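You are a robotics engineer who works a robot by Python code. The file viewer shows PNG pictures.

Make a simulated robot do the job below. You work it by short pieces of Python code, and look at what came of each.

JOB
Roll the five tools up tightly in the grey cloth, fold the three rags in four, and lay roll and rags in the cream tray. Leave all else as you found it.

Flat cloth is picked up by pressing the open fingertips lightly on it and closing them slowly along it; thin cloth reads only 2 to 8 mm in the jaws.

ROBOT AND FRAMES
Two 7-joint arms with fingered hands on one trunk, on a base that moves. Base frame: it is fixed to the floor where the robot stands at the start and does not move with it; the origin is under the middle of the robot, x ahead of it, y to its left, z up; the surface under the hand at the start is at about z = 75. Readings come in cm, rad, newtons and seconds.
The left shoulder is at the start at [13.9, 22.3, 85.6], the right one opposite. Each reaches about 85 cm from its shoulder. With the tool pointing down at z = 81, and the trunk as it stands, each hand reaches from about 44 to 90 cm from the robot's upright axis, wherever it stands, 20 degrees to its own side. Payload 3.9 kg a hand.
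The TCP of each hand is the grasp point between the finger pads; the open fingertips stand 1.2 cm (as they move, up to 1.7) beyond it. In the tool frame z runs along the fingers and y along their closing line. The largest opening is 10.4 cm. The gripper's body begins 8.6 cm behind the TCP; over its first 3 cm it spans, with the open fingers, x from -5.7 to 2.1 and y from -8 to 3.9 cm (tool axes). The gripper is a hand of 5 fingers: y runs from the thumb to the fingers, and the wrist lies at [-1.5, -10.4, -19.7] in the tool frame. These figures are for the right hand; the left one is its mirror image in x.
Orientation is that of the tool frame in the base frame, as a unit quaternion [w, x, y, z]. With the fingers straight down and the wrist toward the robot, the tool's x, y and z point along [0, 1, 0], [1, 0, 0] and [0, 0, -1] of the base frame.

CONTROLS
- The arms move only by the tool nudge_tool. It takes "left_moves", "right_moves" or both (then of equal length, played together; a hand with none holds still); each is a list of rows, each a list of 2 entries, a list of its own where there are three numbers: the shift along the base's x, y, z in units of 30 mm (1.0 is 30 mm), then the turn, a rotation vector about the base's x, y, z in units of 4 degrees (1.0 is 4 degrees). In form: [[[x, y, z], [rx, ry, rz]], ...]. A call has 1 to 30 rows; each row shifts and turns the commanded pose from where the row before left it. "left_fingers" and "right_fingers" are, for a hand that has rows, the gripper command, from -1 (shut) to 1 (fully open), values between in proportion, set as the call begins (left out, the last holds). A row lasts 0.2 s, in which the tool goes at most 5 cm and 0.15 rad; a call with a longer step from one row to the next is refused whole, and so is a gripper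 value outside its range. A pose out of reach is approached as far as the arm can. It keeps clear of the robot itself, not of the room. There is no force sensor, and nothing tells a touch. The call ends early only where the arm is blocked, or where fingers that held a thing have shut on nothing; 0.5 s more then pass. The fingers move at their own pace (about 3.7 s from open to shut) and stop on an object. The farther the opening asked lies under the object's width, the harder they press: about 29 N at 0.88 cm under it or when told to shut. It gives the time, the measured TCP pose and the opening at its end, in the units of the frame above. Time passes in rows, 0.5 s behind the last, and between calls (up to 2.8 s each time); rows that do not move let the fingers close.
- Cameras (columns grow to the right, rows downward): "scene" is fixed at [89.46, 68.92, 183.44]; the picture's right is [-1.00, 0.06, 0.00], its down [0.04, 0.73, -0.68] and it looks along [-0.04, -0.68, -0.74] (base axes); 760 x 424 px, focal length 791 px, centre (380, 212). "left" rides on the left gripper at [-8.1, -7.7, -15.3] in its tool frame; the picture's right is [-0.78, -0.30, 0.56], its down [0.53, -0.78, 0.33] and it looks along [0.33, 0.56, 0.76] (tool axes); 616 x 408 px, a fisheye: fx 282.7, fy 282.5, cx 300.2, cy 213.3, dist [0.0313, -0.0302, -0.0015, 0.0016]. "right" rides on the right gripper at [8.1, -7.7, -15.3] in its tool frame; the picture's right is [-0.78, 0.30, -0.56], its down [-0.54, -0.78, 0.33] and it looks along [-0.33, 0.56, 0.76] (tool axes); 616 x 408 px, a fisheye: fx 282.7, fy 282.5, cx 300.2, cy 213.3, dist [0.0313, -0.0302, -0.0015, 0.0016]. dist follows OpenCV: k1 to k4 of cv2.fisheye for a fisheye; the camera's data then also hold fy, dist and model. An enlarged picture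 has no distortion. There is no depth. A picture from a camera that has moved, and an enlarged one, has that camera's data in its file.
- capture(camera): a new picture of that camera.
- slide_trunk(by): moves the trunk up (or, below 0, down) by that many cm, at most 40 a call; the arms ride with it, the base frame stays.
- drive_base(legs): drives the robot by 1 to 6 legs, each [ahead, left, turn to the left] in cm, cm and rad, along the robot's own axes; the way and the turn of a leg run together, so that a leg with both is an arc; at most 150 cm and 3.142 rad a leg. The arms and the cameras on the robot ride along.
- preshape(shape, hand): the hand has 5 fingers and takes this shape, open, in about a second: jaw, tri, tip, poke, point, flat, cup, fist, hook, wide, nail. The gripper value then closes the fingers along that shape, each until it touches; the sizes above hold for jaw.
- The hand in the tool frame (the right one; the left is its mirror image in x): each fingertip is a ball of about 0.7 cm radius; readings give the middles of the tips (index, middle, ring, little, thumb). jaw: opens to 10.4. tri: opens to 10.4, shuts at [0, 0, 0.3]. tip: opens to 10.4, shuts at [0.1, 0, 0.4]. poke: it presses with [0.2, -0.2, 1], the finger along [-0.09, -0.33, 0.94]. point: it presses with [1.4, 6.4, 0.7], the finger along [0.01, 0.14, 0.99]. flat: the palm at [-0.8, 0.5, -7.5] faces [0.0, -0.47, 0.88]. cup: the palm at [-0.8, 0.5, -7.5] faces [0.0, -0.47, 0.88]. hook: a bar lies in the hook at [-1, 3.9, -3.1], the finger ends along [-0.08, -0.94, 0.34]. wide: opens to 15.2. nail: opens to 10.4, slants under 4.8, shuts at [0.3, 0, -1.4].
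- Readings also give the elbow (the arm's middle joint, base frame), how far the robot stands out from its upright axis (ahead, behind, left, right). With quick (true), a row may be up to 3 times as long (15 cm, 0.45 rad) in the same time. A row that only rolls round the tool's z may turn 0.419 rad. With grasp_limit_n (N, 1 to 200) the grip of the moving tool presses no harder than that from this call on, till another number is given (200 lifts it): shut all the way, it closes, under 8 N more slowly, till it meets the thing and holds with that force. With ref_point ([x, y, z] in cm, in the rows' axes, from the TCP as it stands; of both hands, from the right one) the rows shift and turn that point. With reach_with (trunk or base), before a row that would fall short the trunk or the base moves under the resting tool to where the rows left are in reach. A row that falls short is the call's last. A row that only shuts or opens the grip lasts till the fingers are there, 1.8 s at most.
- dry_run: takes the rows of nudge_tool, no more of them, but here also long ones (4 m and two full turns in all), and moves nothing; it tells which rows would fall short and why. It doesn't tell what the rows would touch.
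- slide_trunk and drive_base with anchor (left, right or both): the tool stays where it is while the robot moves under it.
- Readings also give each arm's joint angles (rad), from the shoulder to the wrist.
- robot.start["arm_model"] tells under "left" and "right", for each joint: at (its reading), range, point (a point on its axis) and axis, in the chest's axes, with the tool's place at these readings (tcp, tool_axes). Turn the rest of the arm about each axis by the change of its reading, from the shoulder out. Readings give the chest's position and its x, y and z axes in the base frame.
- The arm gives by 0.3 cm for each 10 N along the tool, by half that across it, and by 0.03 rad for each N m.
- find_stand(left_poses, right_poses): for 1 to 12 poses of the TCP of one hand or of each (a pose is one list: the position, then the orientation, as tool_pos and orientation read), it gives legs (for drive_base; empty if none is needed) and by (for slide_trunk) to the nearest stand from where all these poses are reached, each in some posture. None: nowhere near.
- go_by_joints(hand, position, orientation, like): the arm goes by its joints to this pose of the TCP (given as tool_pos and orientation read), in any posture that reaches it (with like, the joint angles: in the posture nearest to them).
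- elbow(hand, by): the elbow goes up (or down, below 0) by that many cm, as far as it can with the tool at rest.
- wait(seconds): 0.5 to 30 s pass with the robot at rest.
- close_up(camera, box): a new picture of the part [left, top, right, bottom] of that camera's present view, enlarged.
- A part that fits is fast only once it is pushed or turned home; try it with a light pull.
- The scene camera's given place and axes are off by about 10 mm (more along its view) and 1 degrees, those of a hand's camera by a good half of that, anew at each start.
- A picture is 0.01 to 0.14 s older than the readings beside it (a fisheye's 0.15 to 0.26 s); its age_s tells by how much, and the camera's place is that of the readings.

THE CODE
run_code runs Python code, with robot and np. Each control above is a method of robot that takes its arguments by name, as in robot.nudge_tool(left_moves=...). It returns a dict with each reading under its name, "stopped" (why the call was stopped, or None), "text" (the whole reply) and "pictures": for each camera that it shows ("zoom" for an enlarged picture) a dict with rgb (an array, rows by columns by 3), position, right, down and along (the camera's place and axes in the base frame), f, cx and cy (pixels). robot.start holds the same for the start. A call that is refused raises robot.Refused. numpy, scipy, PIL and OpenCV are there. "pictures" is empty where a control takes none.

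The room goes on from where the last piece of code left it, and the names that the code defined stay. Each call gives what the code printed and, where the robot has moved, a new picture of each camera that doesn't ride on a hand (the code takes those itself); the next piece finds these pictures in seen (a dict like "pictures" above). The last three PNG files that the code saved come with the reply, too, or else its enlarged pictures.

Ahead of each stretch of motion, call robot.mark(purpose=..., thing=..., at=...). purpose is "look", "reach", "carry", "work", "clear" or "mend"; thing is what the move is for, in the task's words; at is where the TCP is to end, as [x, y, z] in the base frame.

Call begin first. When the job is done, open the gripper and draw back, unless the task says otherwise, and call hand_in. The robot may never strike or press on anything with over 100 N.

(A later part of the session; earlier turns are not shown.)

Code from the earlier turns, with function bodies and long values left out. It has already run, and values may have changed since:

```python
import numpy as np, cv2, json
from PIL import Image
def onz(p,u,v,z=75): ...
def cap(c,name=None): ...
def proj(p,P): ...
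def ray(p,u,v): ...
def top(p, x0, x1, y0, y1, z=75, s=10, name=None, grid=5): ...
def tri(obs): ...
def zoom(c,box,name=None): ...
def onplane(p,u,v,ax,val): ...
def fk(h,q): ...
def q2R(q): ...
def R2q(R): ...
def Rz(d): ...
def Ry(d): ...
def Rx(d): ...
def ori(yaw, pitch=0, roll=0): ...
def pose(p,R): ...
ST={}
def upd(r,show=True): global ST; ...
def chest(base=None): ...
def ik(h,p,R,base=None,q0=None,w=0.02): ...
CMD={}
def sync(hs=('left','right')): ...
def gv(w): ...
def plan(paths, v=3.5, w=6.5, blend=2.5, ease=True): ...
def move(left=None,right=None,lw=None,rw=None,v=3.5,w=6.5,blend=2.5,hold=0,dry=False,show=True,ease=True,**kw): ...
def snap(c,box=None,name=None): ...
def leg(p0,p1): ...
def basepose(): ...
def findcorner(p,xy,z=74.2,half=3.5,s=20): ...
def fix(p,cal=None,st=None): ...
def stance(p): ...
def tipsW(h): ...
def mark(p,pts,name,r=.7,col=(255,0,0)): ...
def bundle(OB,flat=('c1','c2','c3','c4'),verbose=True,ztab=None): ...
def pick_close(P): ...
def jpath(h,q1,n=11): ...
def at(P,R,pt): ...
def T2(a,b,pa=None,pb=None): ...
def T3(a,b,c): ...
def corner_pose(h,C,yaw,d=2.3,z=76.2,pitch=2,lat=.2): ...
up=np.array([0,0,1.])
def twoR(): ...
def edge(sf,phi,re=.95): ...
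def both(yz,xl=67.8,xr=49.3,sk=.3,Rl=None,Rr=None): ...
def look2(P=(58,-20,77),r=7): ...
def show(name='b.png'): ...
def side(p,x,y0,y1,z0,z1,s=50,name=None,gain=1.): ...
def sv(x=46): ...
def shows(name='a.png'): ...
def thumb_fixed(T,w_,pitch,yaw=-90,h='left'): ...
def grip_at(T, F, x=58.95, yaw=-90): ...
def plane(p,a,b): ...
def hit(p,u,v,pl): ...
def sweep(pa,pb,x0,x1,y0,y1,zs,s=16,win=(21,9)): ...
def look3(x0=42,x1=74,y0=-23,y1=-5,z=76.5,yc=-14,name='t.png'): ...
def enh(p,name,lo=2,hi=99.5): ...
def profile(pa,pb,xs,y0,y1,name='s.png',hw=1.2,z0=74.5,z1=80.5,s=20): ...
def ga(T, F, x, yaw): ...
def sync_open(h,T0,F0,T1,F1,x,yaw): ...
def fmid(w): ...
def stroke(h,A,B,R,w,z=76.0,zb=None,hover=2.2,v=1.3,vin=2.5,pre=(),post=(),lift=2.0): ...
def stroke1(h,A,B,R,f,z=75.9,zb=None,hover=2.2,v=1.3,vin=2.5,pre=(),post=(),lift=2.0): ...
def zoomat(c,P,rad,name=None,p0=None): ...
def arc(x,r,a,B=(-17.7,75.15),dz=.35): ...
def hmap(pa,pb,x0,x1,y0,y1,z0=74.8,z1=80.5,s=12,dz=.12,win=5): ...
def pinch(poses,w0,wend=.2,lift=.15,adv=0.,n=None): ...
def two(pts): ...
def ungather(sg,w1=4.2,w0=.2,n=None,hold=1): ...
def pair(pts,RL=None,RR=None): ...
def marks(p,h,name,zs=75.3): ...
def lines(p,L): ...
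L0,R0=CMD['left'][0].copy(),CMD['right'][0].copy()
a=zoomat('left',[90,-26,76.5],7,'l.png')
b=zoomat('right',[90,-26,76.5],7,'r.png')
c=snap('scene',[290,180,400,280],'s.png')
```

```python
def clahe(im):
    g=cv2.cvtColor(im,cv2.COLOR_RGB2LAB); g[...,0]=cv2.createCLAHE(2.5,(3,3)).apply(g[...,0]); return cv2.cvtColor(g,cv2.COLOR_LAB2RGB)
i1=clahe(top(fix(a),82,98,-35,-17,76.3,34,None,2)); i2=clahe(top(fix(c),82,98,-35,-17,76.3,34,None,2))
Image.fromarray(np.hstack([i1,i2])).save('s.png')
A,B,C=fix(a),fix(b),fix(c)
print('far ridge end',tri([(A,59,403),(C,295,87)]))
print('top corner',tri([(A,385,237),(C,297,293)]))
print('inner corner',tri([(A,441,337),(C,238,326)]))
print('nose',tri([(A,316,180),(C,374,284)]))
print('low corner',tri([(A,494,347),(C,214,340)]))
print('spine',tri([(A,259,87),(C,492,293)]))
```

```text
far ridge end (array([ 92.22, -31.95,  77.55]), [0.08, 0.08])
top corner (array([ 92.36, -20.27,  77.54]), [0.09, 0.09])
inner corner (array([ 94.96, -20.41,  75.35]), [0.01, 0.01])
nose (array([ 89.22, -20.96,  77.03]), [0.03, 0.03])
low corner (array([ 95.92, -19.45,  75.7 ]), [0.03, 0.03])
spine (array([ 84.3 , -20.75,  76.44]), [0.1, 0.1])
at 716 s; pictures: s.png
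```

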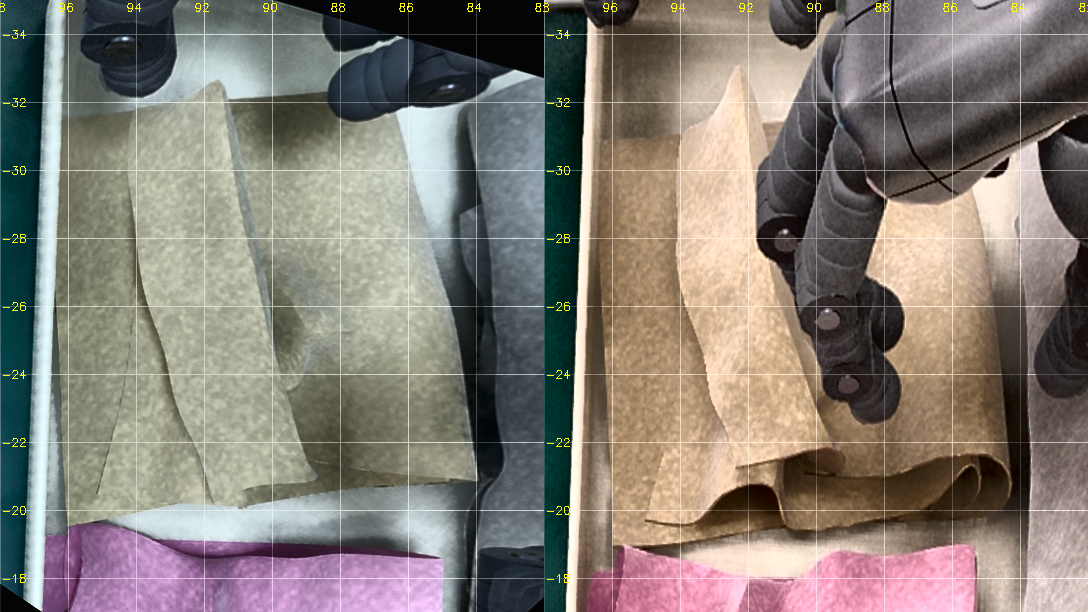

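```python
R=ori(-178,0,0); 
robot.mark(purpose='work',thing='tan rag: iron the pleat out',at=[93.8,-29.3,77.2])
path=[([88.6,-29.5,80.0],R),([88.6,-29.5,77.25],R),([93.8,-29.5,77.25],R),([94.0,-29.3,80.5],R),([97,-28.5,84],R)]
move(left=path,v=[1.2,1.2,1.2,1.5,2],lw=.9,blend=.4)
a=zoomat('left',[90,-26,76.5],7,'l.png'); b=zoomat('right',[90,-26,76.5],7,'r.png'); c=snap('scene',[290,180,400,280],'s.png')
```

```text
t 720.2 left [97.03, -28.24, 84.0] err [0.03 0.26 0.  ] [-0.   0.2  0.3] w 0.82 q [ 1.4  0.5 -1.3  1.   1.9 -1.3 -1.2] el [117.6, -0.51, 105.6]
at 720 s; pictures: scene, l.png, r.png, s.png
```

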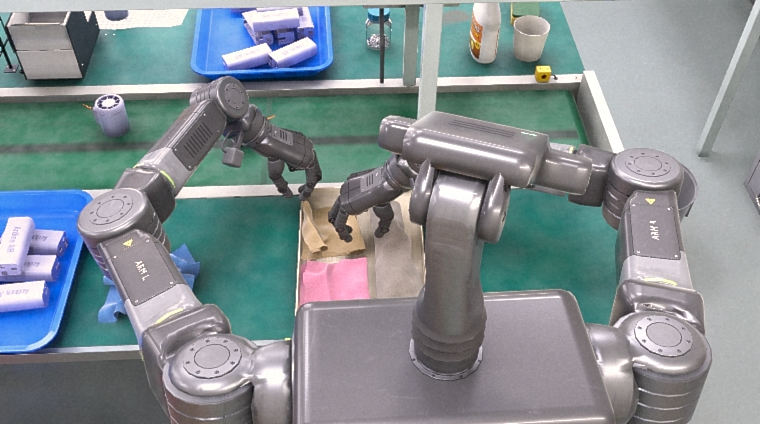

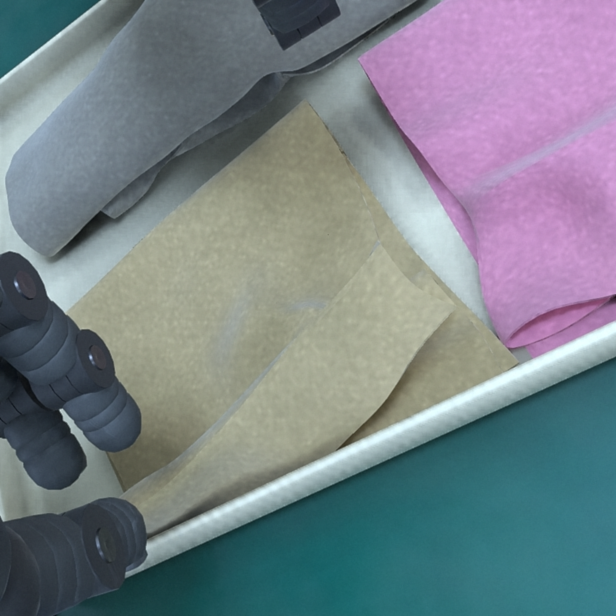

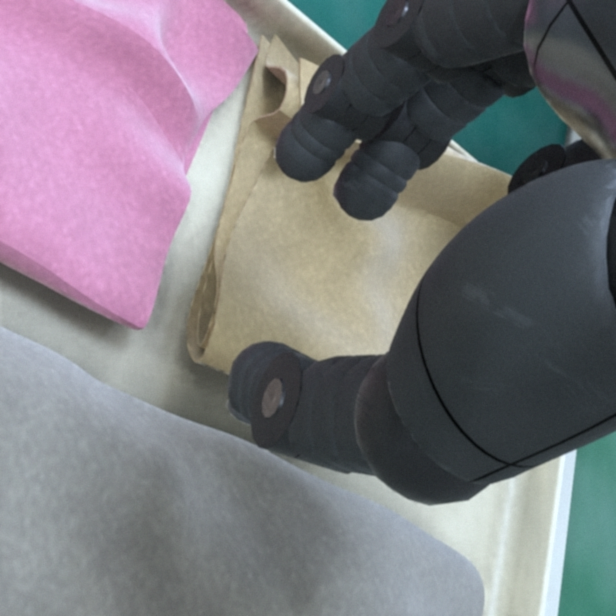

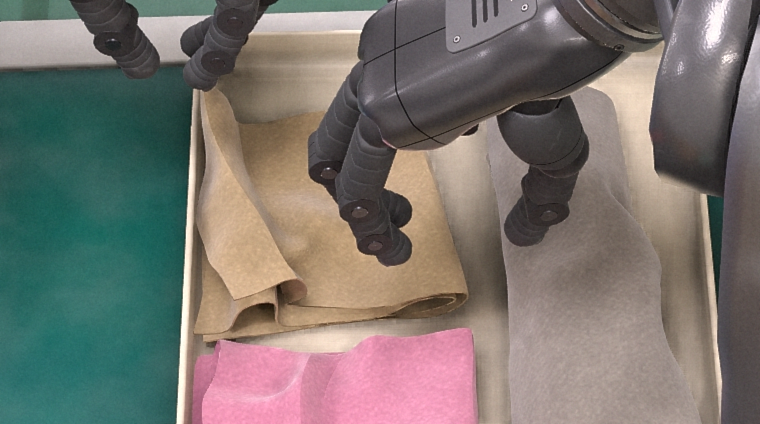

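```python
robot.mark(purpose='mend',thing='tan rag: draw it back from the wall',at=[87,-29,76.8])
R=ori(-178,0,0)
path=[([90.3,-29.0,80.5],R),([90.0,-29.0,76.82],R),([87.2,-29.2,76.82],R),([87.2,-29.2,79.5],R),([93,-29,83.5],R)]
move(left=path,v=[2,1.2,.7,1.3,2],blend=.3)
a=zoomat('left',[90,-26,76.5],7,'l.png'); b=zoomat('right',[90,-26,76.5],7,'r.png'); c=snap('scene',[290,180,400,280],'s.png')
```

```text
t 724.3 left [92.96, -28.77, 83.53] err [-0.04  0.23  0.03] [-0.1  0.1  0.3] w 0.82 q [ 1.4  0.5 -1.4  0.9  2.  -1.2 -1.2] el [115.2, -1.7, 105.7]
at 724 s; pictures: scene, l.png, r.png, s.png
```

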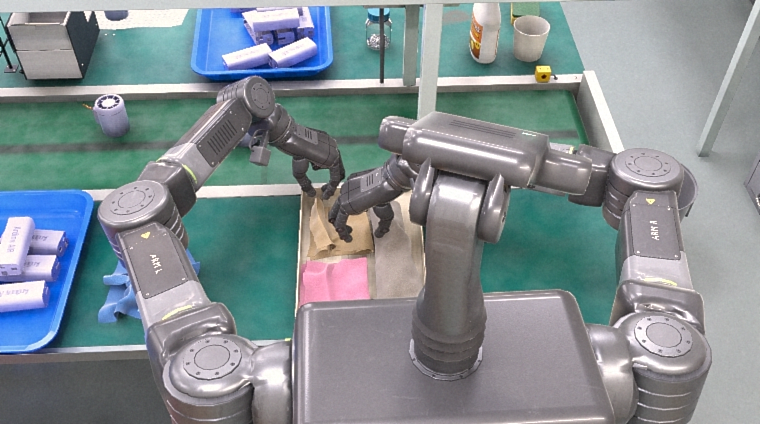

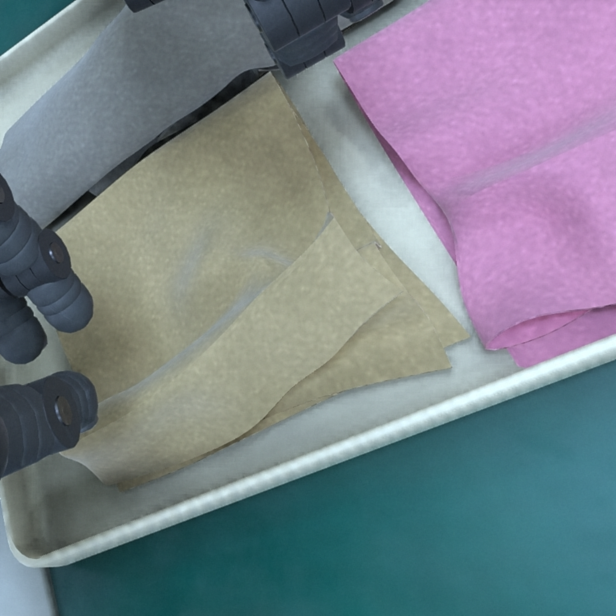

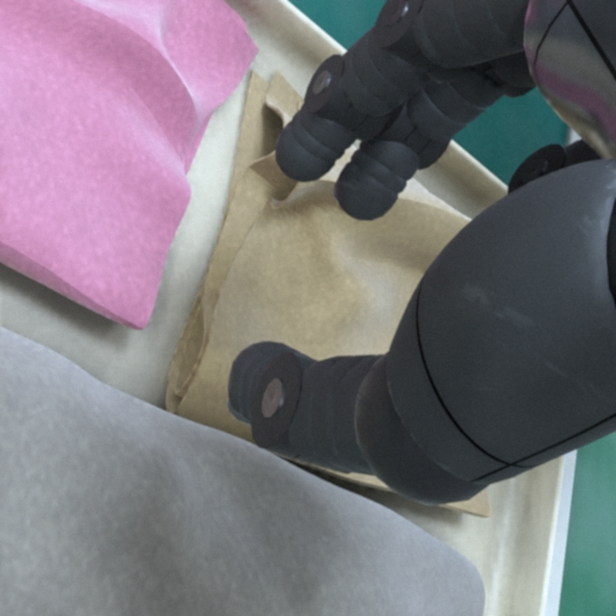

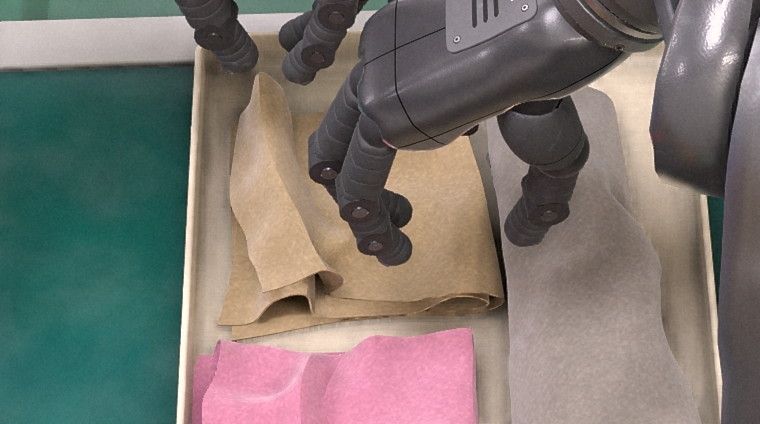

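```python
A,C=fix(a),fix(c)
i1=clahe(top(A,82,98,-35,-17,76.3,34,None,2)); i2=clahe(top(C,82,98,-35,-17,76.3,34,None,2))
Image.fromarray(np.hstack([i1,i2])).save('s.png')
print(tri([(A,62,456),(C,262,73)]),tri([(A,400,292),(C,263,291)]),tri([(A,335,217),(C,341,279)]))
print(ST['left_fingertips'])
```

```text
(array([ 93.68, -32.61,  77.74]), [0.01, 0.01]) (array([ 93.76, -20.62,  77.34]), [0.08, 0.08]) (array([ 90.61, -21.15,  77.18]), [0.01, 0.01])
[[-0.87, 1.06, 0.4], [0.83, 1.12, 0.4], [2.48, -0.75, -5.46], [3.56, -0.75, -6.16], [-0.04, -1.16, 0.21]]
at 724 s; pictures: s.png
```

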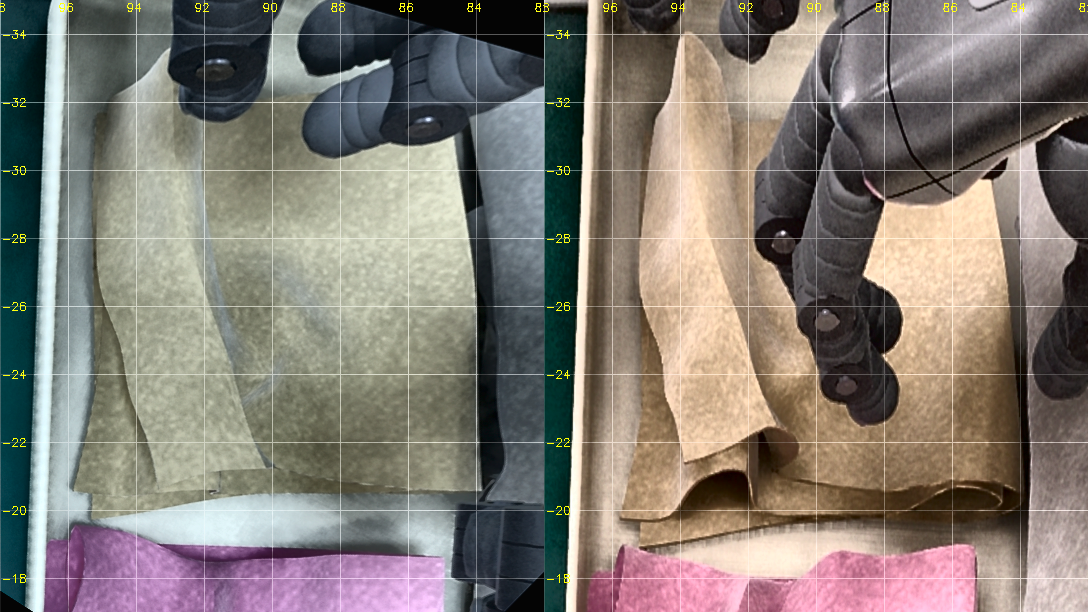

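```python
def thumbpose(T,w,R): return np.array(T,float)-R@np.array([0,-(w/2+.72),.27])
R1=ori(-178,3,0); R2=ori(-178,1.5,0)
robot.mark(purpose='work',thing='tan rag: spread the pleat flat',at=[91.8,-27.6,76.7])
pA=thumbpose([94.35,-27.6,76.33],2.4,R1); pB=pA+[.7,0,0]
move(left=[(pA+2.6*up,R1),(pA,R1),(pB,R1)],v=[1.5,.8,.5],lw=2.4,blend=.2)
print(tipsW('left')[[0,1,4]])
pC=thumbpose([95.05,-27.6,76.36],5.6,R2)
move(left=[(pC,R2)],v=.27,ease=False,hold=1,lw=5.6)
print(tipsW('left')[[0,1,4]])
a=zoomat('left',[90,-26,76.5],7,'l.png'); b=zoomat('right',[90,-26,76.5],7,'r.png'); c=snap('scene',[290,180,400,280],'s.png')
```

```text
t 726.7 left [93.1, -27.5, 76.83] err [-0.05  0.17  0.13] [-0.4 -0.1  0.4] w 2.46 q [ 1.3  0.5 -1.3  0.9  1.9 -1.1 -1.3] el [115.4, -0.4, 101.6]
[[ 91.08 -26.69  76.53]
 [ 91.23 -28.51  76.55]
 [ 94.98 -27.33  76.5 ]]
t 728.5 left [91.47, -27.54, 76.81] err [-0.07  0.18  0.09] [-0.4  0.   0.3] w 5.9 q [ 1.3  0.4 -1.4  0.9  2.  -1.1 -1.3] el [114.4, -1.0, 102.2]
[[ 88.   -26.8   76.56]
 [ 88.02 -28.66  76.48]
 [ 95.44 -27.55  76.39]]
at 729 s; pictures: scene, l.png, r.png, s.png
```

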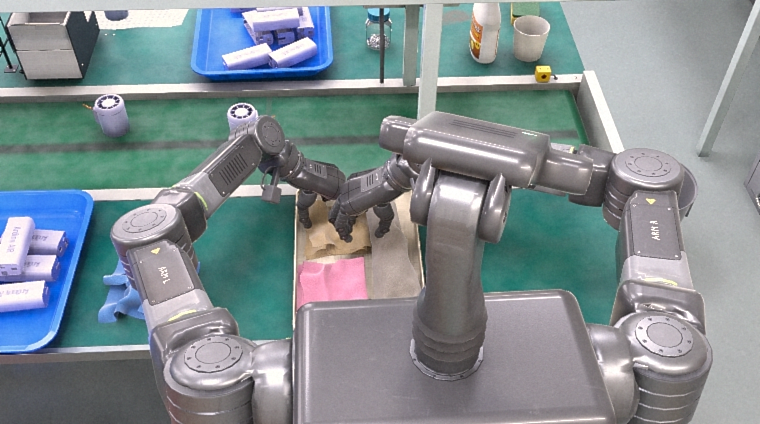

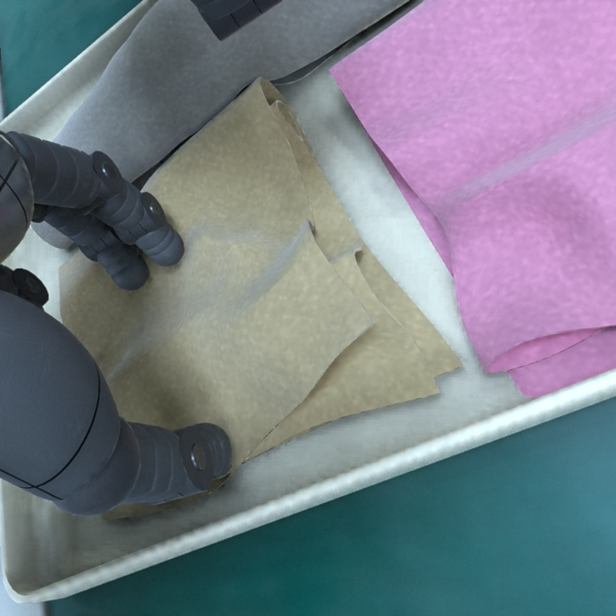

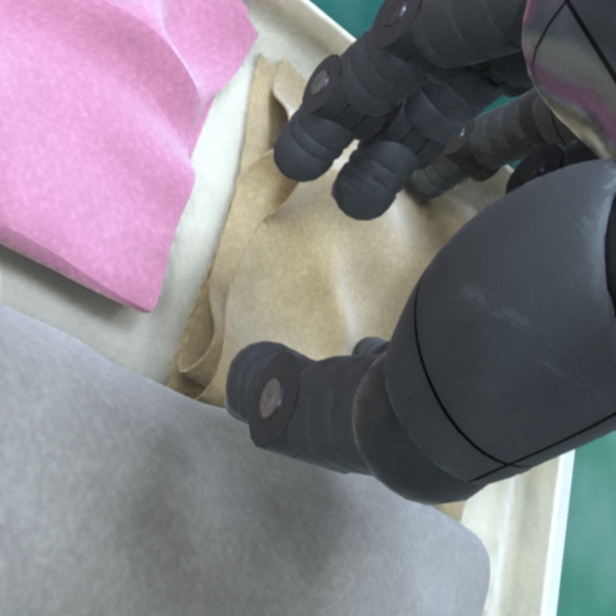

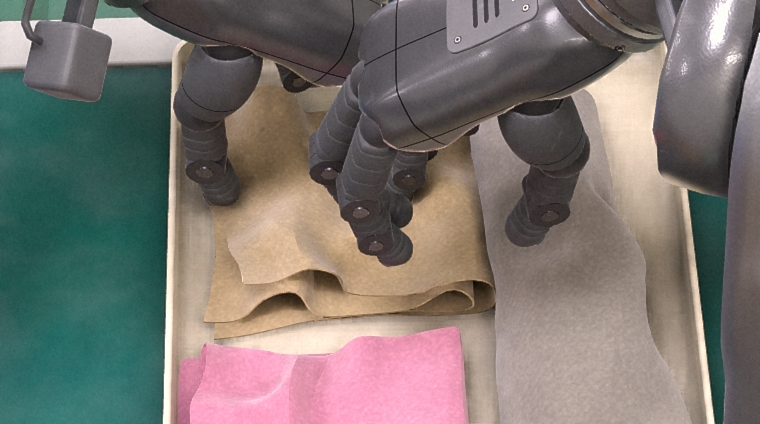

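```python
robot.mark(purpose='clear',thing='tan rag',at=[99,-25,86])
L0=CMD['left'][0].copy()
move(left=[(L0+[0,0,3],None),([99,-25,86],ori(-165,0,0))],v=[1.2,2.5],lw=4.2)
a=zoomat('left',[90,-26,76.5],7,'l.png'); c=snap('scene',[285,170,440,310],'s.png')
s0=robot.start['pictures']['scene']; s1=snap('scene')
i0=s0['rgb'][170:350,285:440]; i1=s1['rgb'][170:350,285:440]
Image.fromarray(cv2.resize(np.hstack([i0,i1]),None,fx=3.5,fy=3.5,interpolation=cv2.INTER_CUBIC)).save('r.png')
```

```text
t 730.5 left [98.97, -24.76, 86.03] err [-0.03  0.24  0.03] [-0.5  0.1  0.2] w 5.65 q [ 1.4  0.8 -1.4  1.3  1.9 -1.1 -0.9] el [123.9, 3.5, 107.0]
at 731 s; pictures: scene, l.png, s.png, r.png
```

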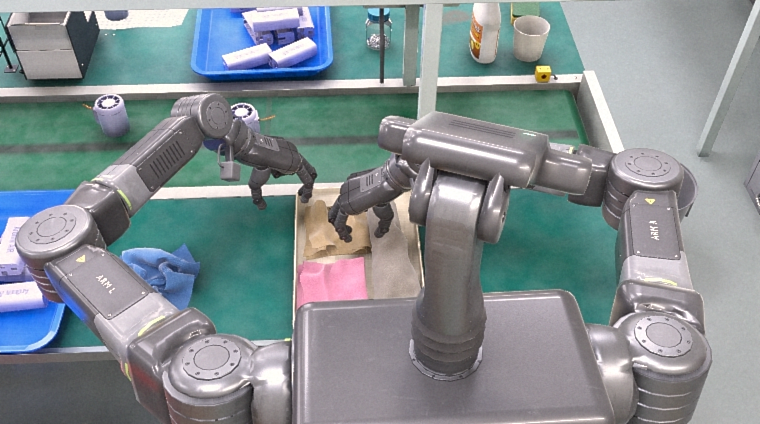

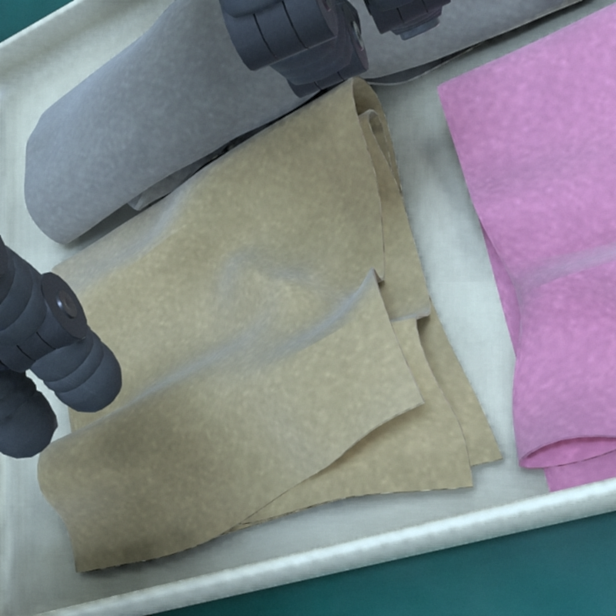

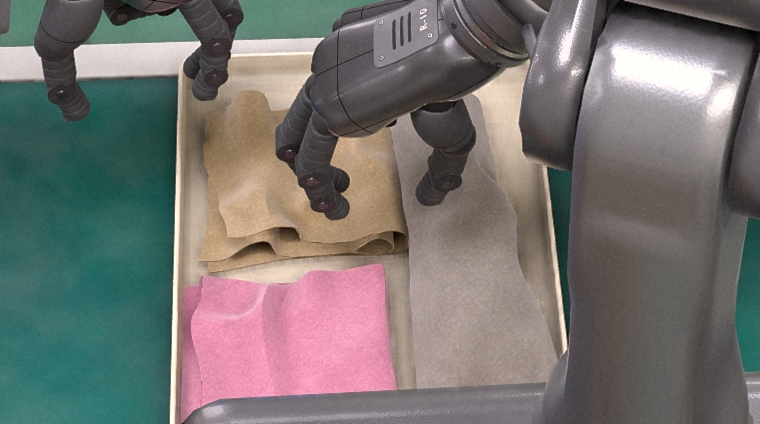

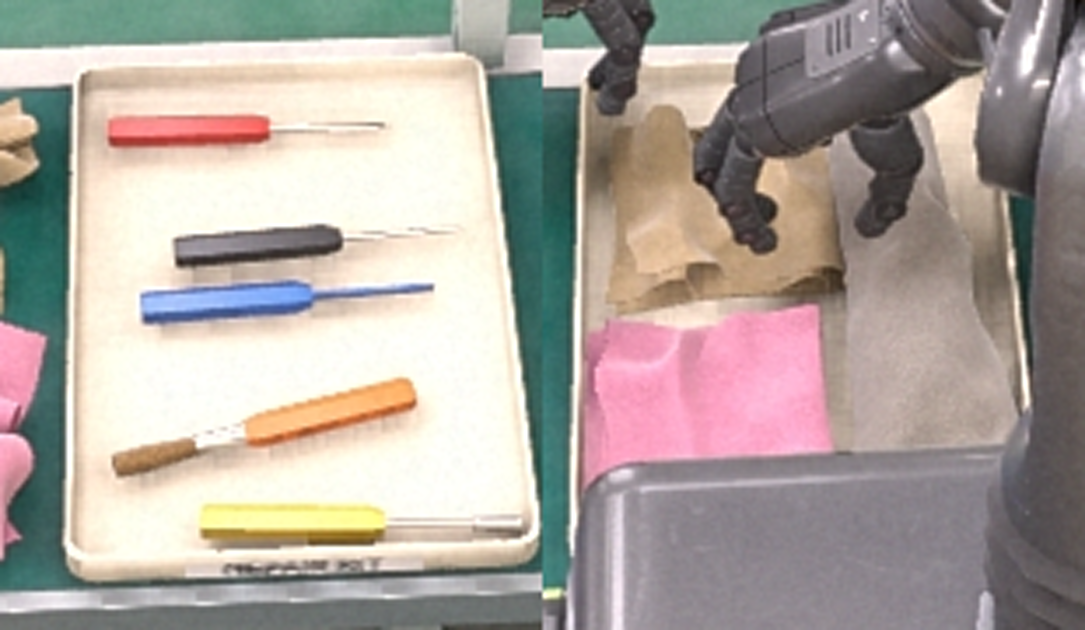

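```python
robot.mark(purpose='reach',thing='blue rag: near right corner',at=[119,-10,84])
pa=dict(left=[([110,-17,87],ori(-135)),([121,-11,86],ori(-105,0,0))],right=[([92,-11,86],ori(-18,0,-3)),([98,-7,86],ori(-35,0,0))])
move(**pa,v=3.2,dry=True)
move(**pa,v=3.2,lw=1.0,rw=4.0)
a=zoomat('left',[122,-15,76],11,'l.png'); b=zoomat('right',[122,-15,76],10,'r.png'); c=snap('scene',[90,235,210,335],'s.png')
```

```text
dry 11 every row is in reach
left fingertips at the last pose, as now bent (base frame): [[119.2, -14.0, 85.6], [120.9, -14.4, 85.6], [123.5, -10.8, 91.6], [124.6, -11.0, 92.2], [121.9, -7.3, 85.7]]
right fingertips at the last pose, as now bent (base frame): [[100.7, -7.6, 85.4], [99.7, -9.1, 85.4], [96.1, -8.5, 91.4], [95.4, -9.4, 92.1], [96.0, -5.4, 85.5]]
t 734.4 left [120.93, -10.87, 86.01] err [-0.07  0.13  0.01] [-0.1  0.   0.1] w 0.93 q [ 1.4  1.6 -1.5  2.   1.3 -0.7  0.3] el [135.4, 26.7, 112.0]
t 734.4 right [98.17, -6.87, 85.79] err [ 0.17  0.13 -0.21] [0.1 0.3 0.2] w 3.81 q [ 1.5  0.  -1.6  1.8  0.9 -1.1  0.9] el [58.4, -4.5, 107.7]
at 734 s; pictures: scene, l.png, r.png, s.png
```

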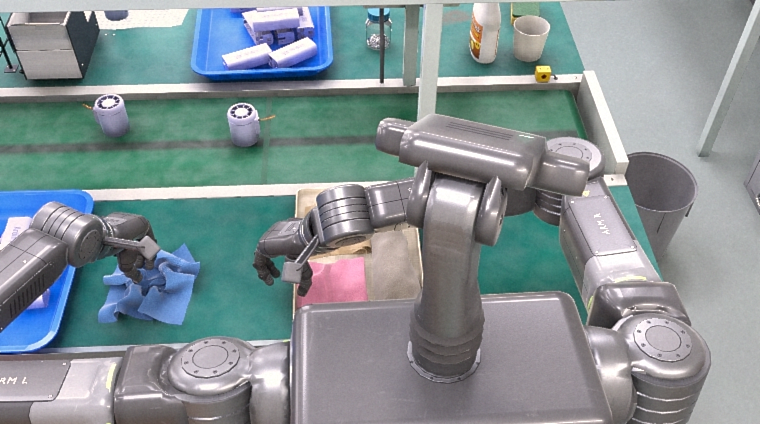

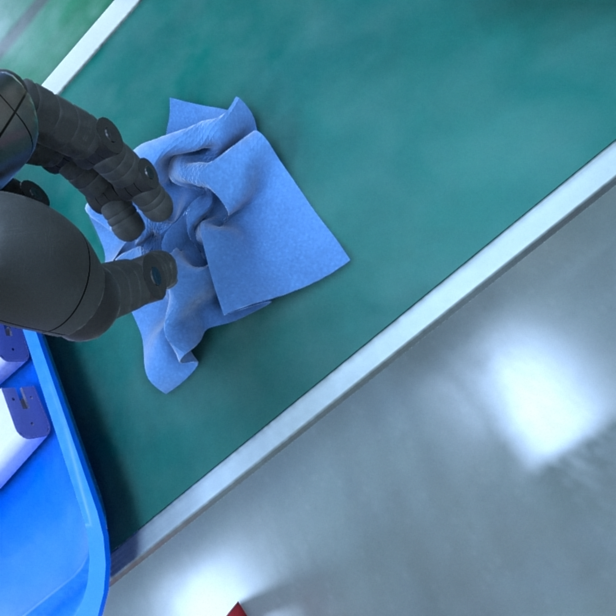

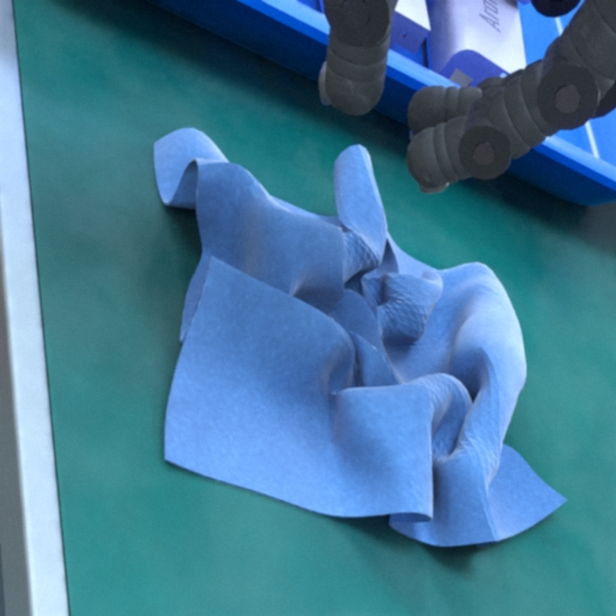

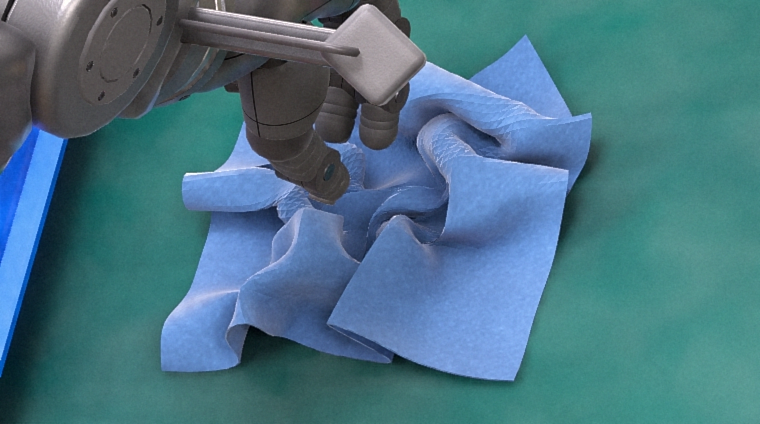

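```python
Cc=onz(fix(a),350,260,75.15); print(Cc,onz(fix(b),165,459,75.15))
R=ori(-140,0,0); p0=np.array([Cc[0]+1.9,Cc[1]-2.3,76.0]); p1=p0+[-15.2,-1.2,0]
robot.mark(purpose='work',thing='blue rag: slide it within reach of both hands',at=p1.tolist())
pa=dict(left=[(p0+2.5*up,R),(p0,R)],right=[([90,-6,87],ori(-35)),([87,-6,87],ori(-35))])
move(**pa,v=[2.2,1.0],blend=.6)
print(tipsW('left')[[0,1,4]])
move(left=[(p1,R)],v=1.8)
a=zoomat('left',[110,-14,76],12,'l.png'); b=zoomat('right',[114,-14,76],13,'r.png'); c=snap('scene',[100,225,300,335],'s.png')
```

```text
[116.24  -7.7   75.15] [116.27  -7.63  75.15]
t 737.1 left [117.98, -9.94, 76.25] err [-0.16  0.06  0.25] [-0.3  0.1  0.1] w 0.96 q [ 1.2  1.4 -1.6  1.8  1.9 -0.6 -0.9] el [134.7, 21.9, 109.1]
t 737.1 right [87.14, -5.86, 86.85] err [ 0.14  0.14 -0.15] [0.1 0.3 0.2] w 3.81 q [ 1.5  0.4 -1.6  2.1  0.9 -1.1  0.9] el [47.5, -2.9, 108.5]
[[116.57 -10.03  75.88]
 [117.66 -11.38  75.81]
 [118.9   -9.11  75.94]]
t 739.5 left [102.93, -11.09, 76.22] err [-0.01  0.11  0.22] [-0.3 -0.  -0.1] w 1.06 q [ 1.3  1.2 -1.7  2.   1.3 -0.6 -0. ] el [132.0, 14.4, 106.8]
at 740 s; pictures: scene, l.png, r.png, s.png
```

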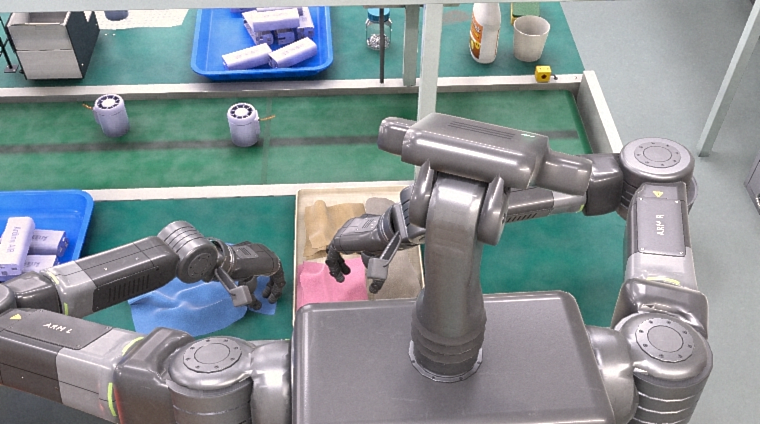

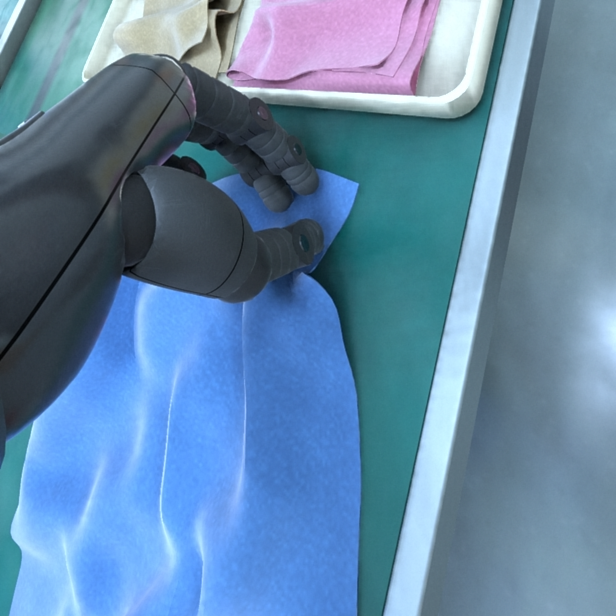

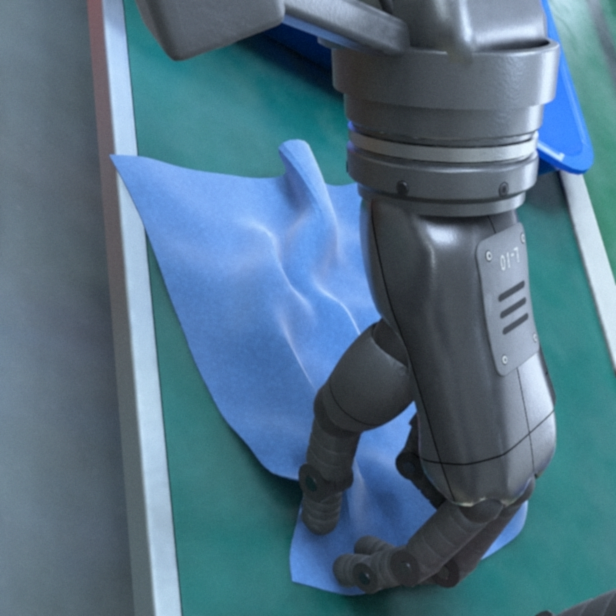

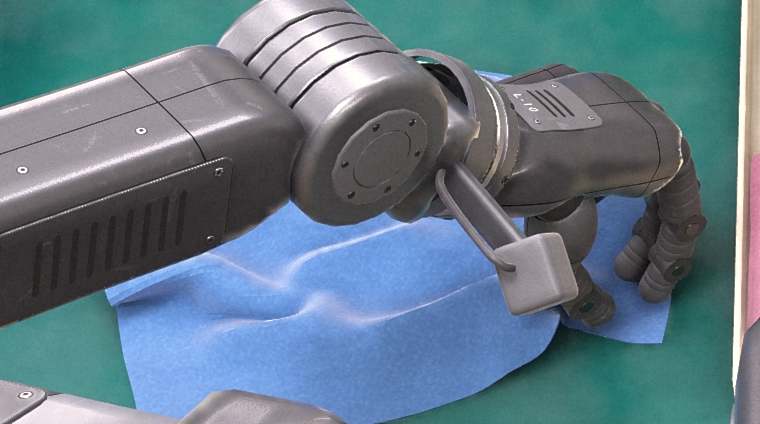

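```python
print(onz(fix(b),111,156,75.15),onz(fix(a),359,183,75.15))
robot.mark(purpose='reach',thing='blue rag: its two near corners',at=[103.8,-11,76])
L0=CMD['left'][0].copy()
pa=dict(left=[(L0+[0,0,3.5],None),([113,-8,82.5],ori(-132)),([120.5,-6.5,81.5],ori(-125))],right=[([87,-6,87],None),([94,-8,85],ori(-37)),([103,-10.5,81],ori(-40,1))])
move(**pa,v=[1.5,3,2.6],dry=True)
move(**pa,v=[1.5,3,2.6],lw=4.1,blend=1.5)
a=zoomat('left',[115,-9,76],10,'l.png'); b=zoomat('right',[106,-11,76],8,'r.png')
pl=snap('left'); pr=snap('right')
Image.fromarray(np.hstack([top(fix(pl),98,128,-26,0,75.2,20,None,2),top(fix(pr),98,128,-26,0,75.2,20,None,2)])).save('s.png')
```

```text
[122.21  -2.97  75.15] [101.09  -8.7   75.15]
dry 11 every row is in reach
left fingertips at the last pose, as now bent (base frame): [[119.0, -6.8, 81.1], [120.5, -7.8, 81.1], [122.9, -7.2, 87.0], [123.9, -7.8, 87.6], [121.2, -5.2, 81.2]]
right fingertips at the last pose, as now bent (base frame): [[105.8, -11.4, 80.5], [104.6, -12.8, 80.5], [100.9, -11.8, 86.3], [100.1, -12.6, 87.0], [101.0, -8.6, 80.5]]
t 742.1 left [120.47, -6.36, 81.5] err [-0.03  0.14  0.  ] [-0.3  0.1 -0. ] w 4.04 q [ 1.3  1.7 -1.6  2.   1.7 -0.6 -0.4] el [135.4, 28.6, 112.4]
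t 742.1 right [103.18, -10.35, 80.83] err [ 0.18  0.15 -0.17] [-0.2  0.1  0.3] w 3.82 q [ 1.3 -0.1 -1.6  1.5  0.8 -1.   0.8] el [63.5, -2.8, 102.4]
at 742 s; pictures: scene, l.png, r.png, s.png
```

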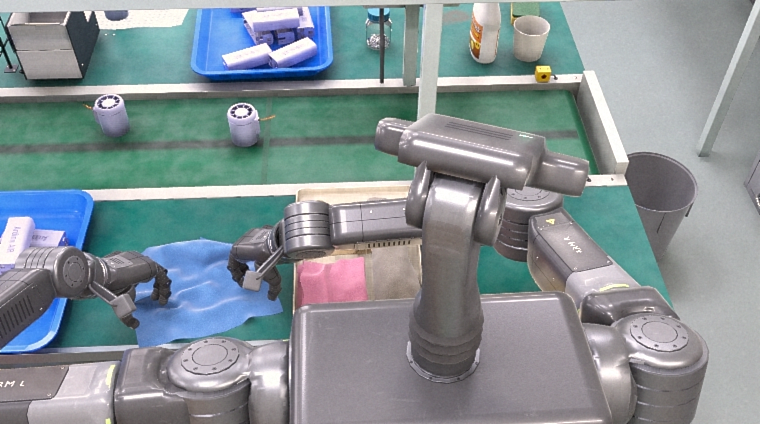

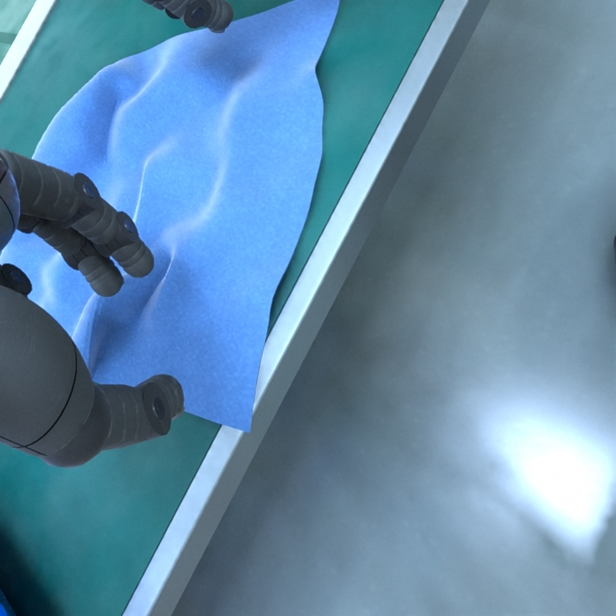

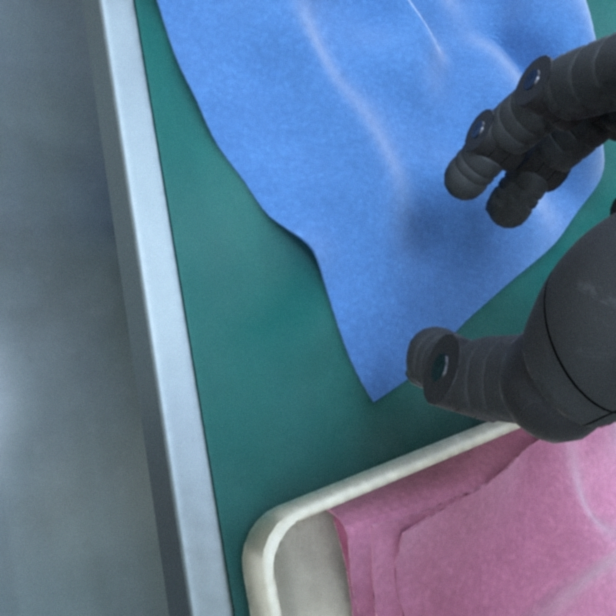

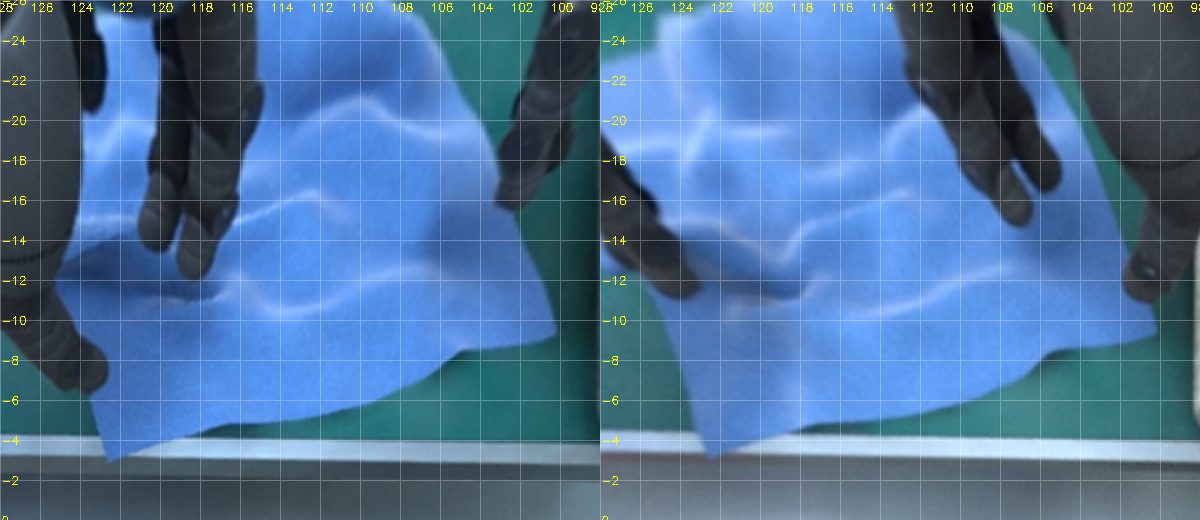

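```python
cr=onz(fix(b),374,401,75.15); cl=onz(fix(a),251,431,75.15); print(cr,cl)
RR=ori(-34,0); RL=ori(-120,0)
uR=Rz(-34)@[1,0,0]; uL=Rz(-120)@[1,0,0]
PR=np.array([cr[0]-.15,cr[1]-.12,0])+1.35*(Rz(-31)@[1,0,0])+2.65*uR; PR[2]=76.05
PL=np.array([cl[0]+.05,cl[1]-.12,0])+1.6*uL+2.75*uL; PL[2]=75.97
move(left=[(PL+1.5*up,RL)],right=[(PR+1.6*up,RR)],v=1.5)
a=zoomat('left',[120.5,-6,75.5],4,'l.png'); b=zoomat('right',[103,-11,75.5],4.5,'r.png'); marks(a,'left','l.png',75.2); marks(b,'right','r.png',75.2)
print(tipsW('left')[[0,1,4]],tipsW('right')[[0,1,4]])
```

```text
[100.11  -9.44  75.15] [122.53  -2.85  75.15]
t 743.4 left [120.34, -6.59, 77.44] err [-0.06  0.15 -0.03] [-0.1 -0.3  0.2] w 4.04 q [ 1.2  1.6 -1.7  2.   1.5 -0.5 -0.2] el [135.4, 27.0, 111.7]
t 743.4 right [103.36, -11.62, 77.44] err [ 0.05  0.12 -0.21] [-0.3 -0.   0.1] w 3.82 q [ 1.3 -0.1 -1.6  1.3  0.8 -0.9  0.6] el [63.9, -1.8, 100.0]
[[118.16  -8.52  77.01]
 [119.61  -9.46  76.98]
 [121.76  -4.12  77.14]] [[106.06 -12.37  77.03]
 [105.11 -13.86  77.07]
 [101.07 -10.1   77.16]]
at 743 s; pictures: scene, l.png, r.png
```

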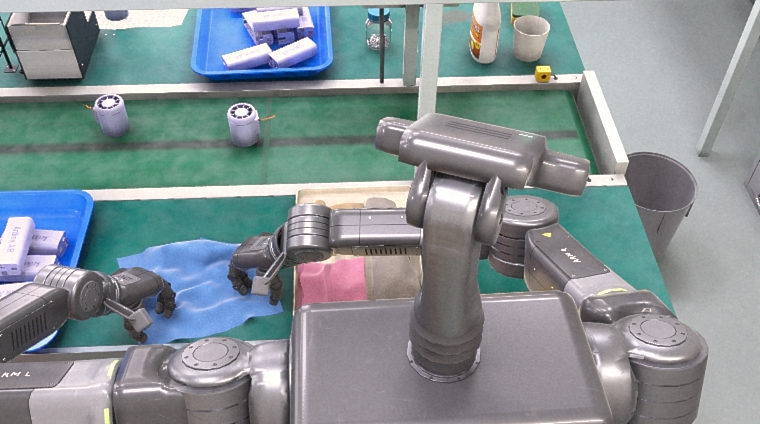

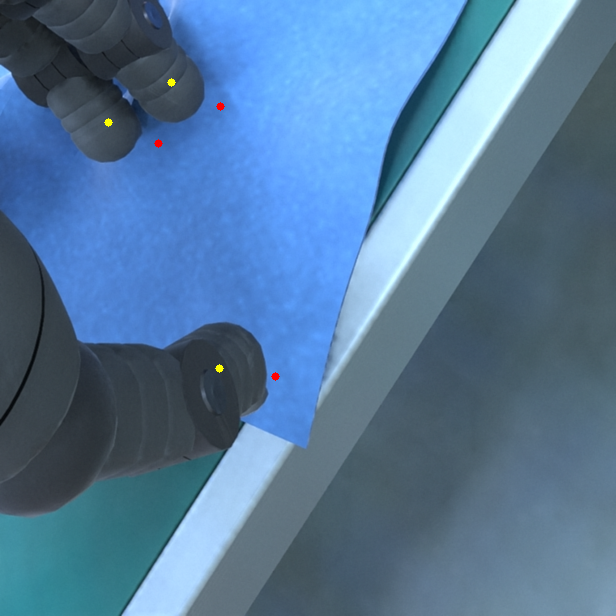

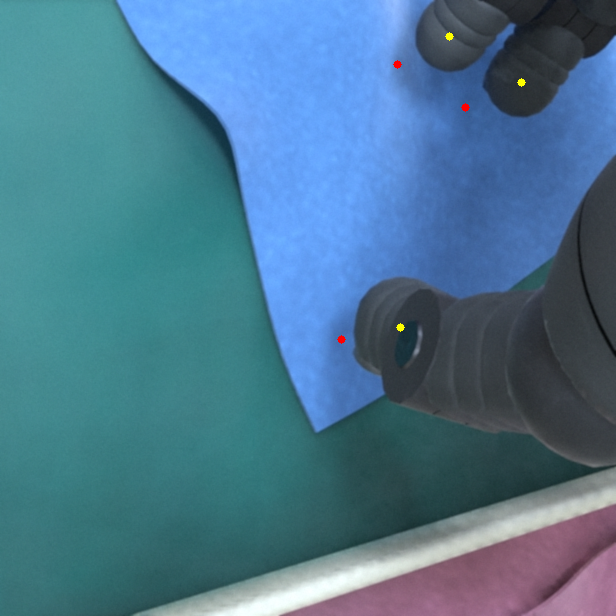

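```python
PR[2]=76.05; PL[2]=75.97; PL+=[0,-.1,0]
move(left=[(PL,RL)],right=[(PR,RR)],v=.8)
print(tipsW('left')[[0,1,4]],tipsW('right')[[0,1,4]])
pinch({'left':0,'right':0},4.0,adv=.8)
robot.mark(purpose='carry',thing='blue rag: to the free bench for the first fold',at=[63,1.5,100])
L0,R0=CMD['left'][0].copy(),CMD['right'][0].copy(); print(np.linalg.norm(L0-R0))
RLh,RRh=ori(-133,4),ori(-45,4)
P=pair([([111.5,-11,86],17.0,10)])
move(left=[(L0+1.8*up,None)]+P['left'],right=[(R0+1.8*up,None)]+P['right'],v=[1,2.2],blend=.6)
for h in('left','right'): f=np.array(ST[h+'_fingertips']); print((f[:2,1]-f[4,1]).round(2))
a=snap('left',None,'l.png'); b=snap('right',None,'r.png'); c=snap('scene',[100,200,320,345],'s.png')
```

```text
t 744.3 left [120.32, -6.7, 76.24] err [-0.08  0.14  0.27] [-0.3 -0.4  0.2] w 4.08 q [ 1.2  1.6 -1.7  1.9  1.5 -0.4 -0.2] el [135.3, 26.3, 111.4]
t 744.3 right [103.5, -11.57, 76.23] err [0.19 0.17 0.18] [-0.1 -0.1  0.1] w 3.89 q [ 1.2 -0.1 -1.6  1.3  0.8 -0.9  0.6] el [64.2, -1.5, 99.4]
[[118.14  -8.64  75.82]
 [119.59  -9.57  75.79]
 [121.78  -4.18  75.91]] [[106.2  -12.32  75.82]
 [105.25 -13.81  75.86]
 [101.21 -10.05  75.96]]
left [119.91, -7.34, 76.16] w 0.25 gaps [1.26 1.45] None
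right [104.11, -12.02, 76.03] w 0.78 gaps [1.   1.02] None
16.689030625639038
STOPPED time_s: 748.3
left_tool_pos: [119.87, -8.7, 83.23]
left_orientation: [0.022, 0.961, -0.276, -0.005]
left_grip_width: 0.28
left_shape: tri
left_fingertips: [[-0.89, 0.19, 0.27], [0.93, 0.15, 0.36], [2.46, -0.51, -6.27], [3.54, -0.67, -6.85], [-0.1, -0.94, 0.14]]
left_joint angles: [1.288, 1.628, -1.538, 1.979, 1.66, -0.586, -0.318]
left_elbow: [135.4, 27.7, 112.2]
right_tool_pos: [103.51, -12.24, 83.04]
right_orientation: [0.019, 0.886, 0.463, 0.009]
right_grip_width: 0.01
right_shape: tri
right_fingertips: [[0.79, -0.17, 0.37], [-0.9, 0.11, 0.27], [-2.52, -0.42, -6.56], [-3.6, -0.63, -6.97], [-0.06, -1.33, 0.22]]
right_joint angles: [1.344, -0.098, -1.527, 1.415, 0.859, -1.014, 0.648]
right_elbow: [63.1, -2.9, 102.3]
left joints allow a turn about the tool's z of: [2.967, 0.0]
right joints allow a turn about the tool's z of: [1.047, -1.222]
trunk travel left (down, up): [-24.0, 15.2]
robot x, y, heading: [80.37, 31.08, -1.572]
stands out: [50.0, 40.0, 62.0, 28.0]
chest position: [80.6, 31.84, 112.44]
chest axes: [[-0.0026, -0.9964, -0.0843], [1.0, -0.0024, -0.0028], [0.0026, -0.0843, 0.9964]]
stopped in row 6 (left hand): the held thing left the tool; the commanded pose is now the measured one
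Traceback (most recent call last):
  File "code314", line 9, in <module>
    move(left=[(L0+1.8*up,None)]+P['left'],right=[(R0+1.8*up,None)]+P['right'],v=[1,2.2],blend=.6)
    ~~~~^^^^^^^^^^^^^^^^^^^^^^^^^^^^^^^^^^^^^^^^^^^^^^^^^^^^^^^^^^^^^^^^^^^^^^^^^^^^^^^^^^^^^^^^^^
  File "code10", line 62, in move
    print('STOPPED',r['text']); sync(rows.keys()); raise RuntimeError('stopped: '+str(r['stopped']))
                                                   ^^^^^^^^^^^^^^^^^^^^^^^^^^^^^^^^^^^^^^^^^^^^^^^^^
RuntimeError: stopped: stopped in row 6 (left hand): the held thing left the tool; the commanded pose is now the measured one
at 748 s; pictures: scene
```

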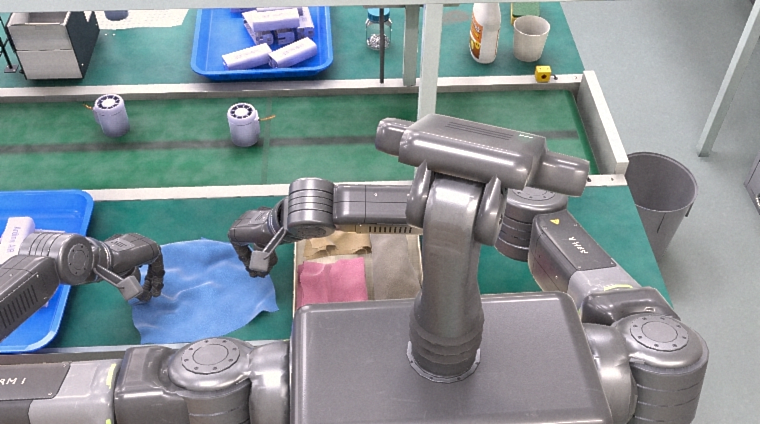

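```python
a=zoomat('left',[118,-8,76],7,'l.png'); b=zoomat('right',[105,-12,76],7,'r.png')
pl=snap('left'); pr=snap('right')
Image.fromarray(np.hstack([top(fix(pl),98,128,-26,0,75.2,20,None,2),top(fix(pr),98,128,-26,0,75.2,20,None,2)])).save('s.png')
```

```text
at 748 s; pictures: l.png, r.png, s.png
```

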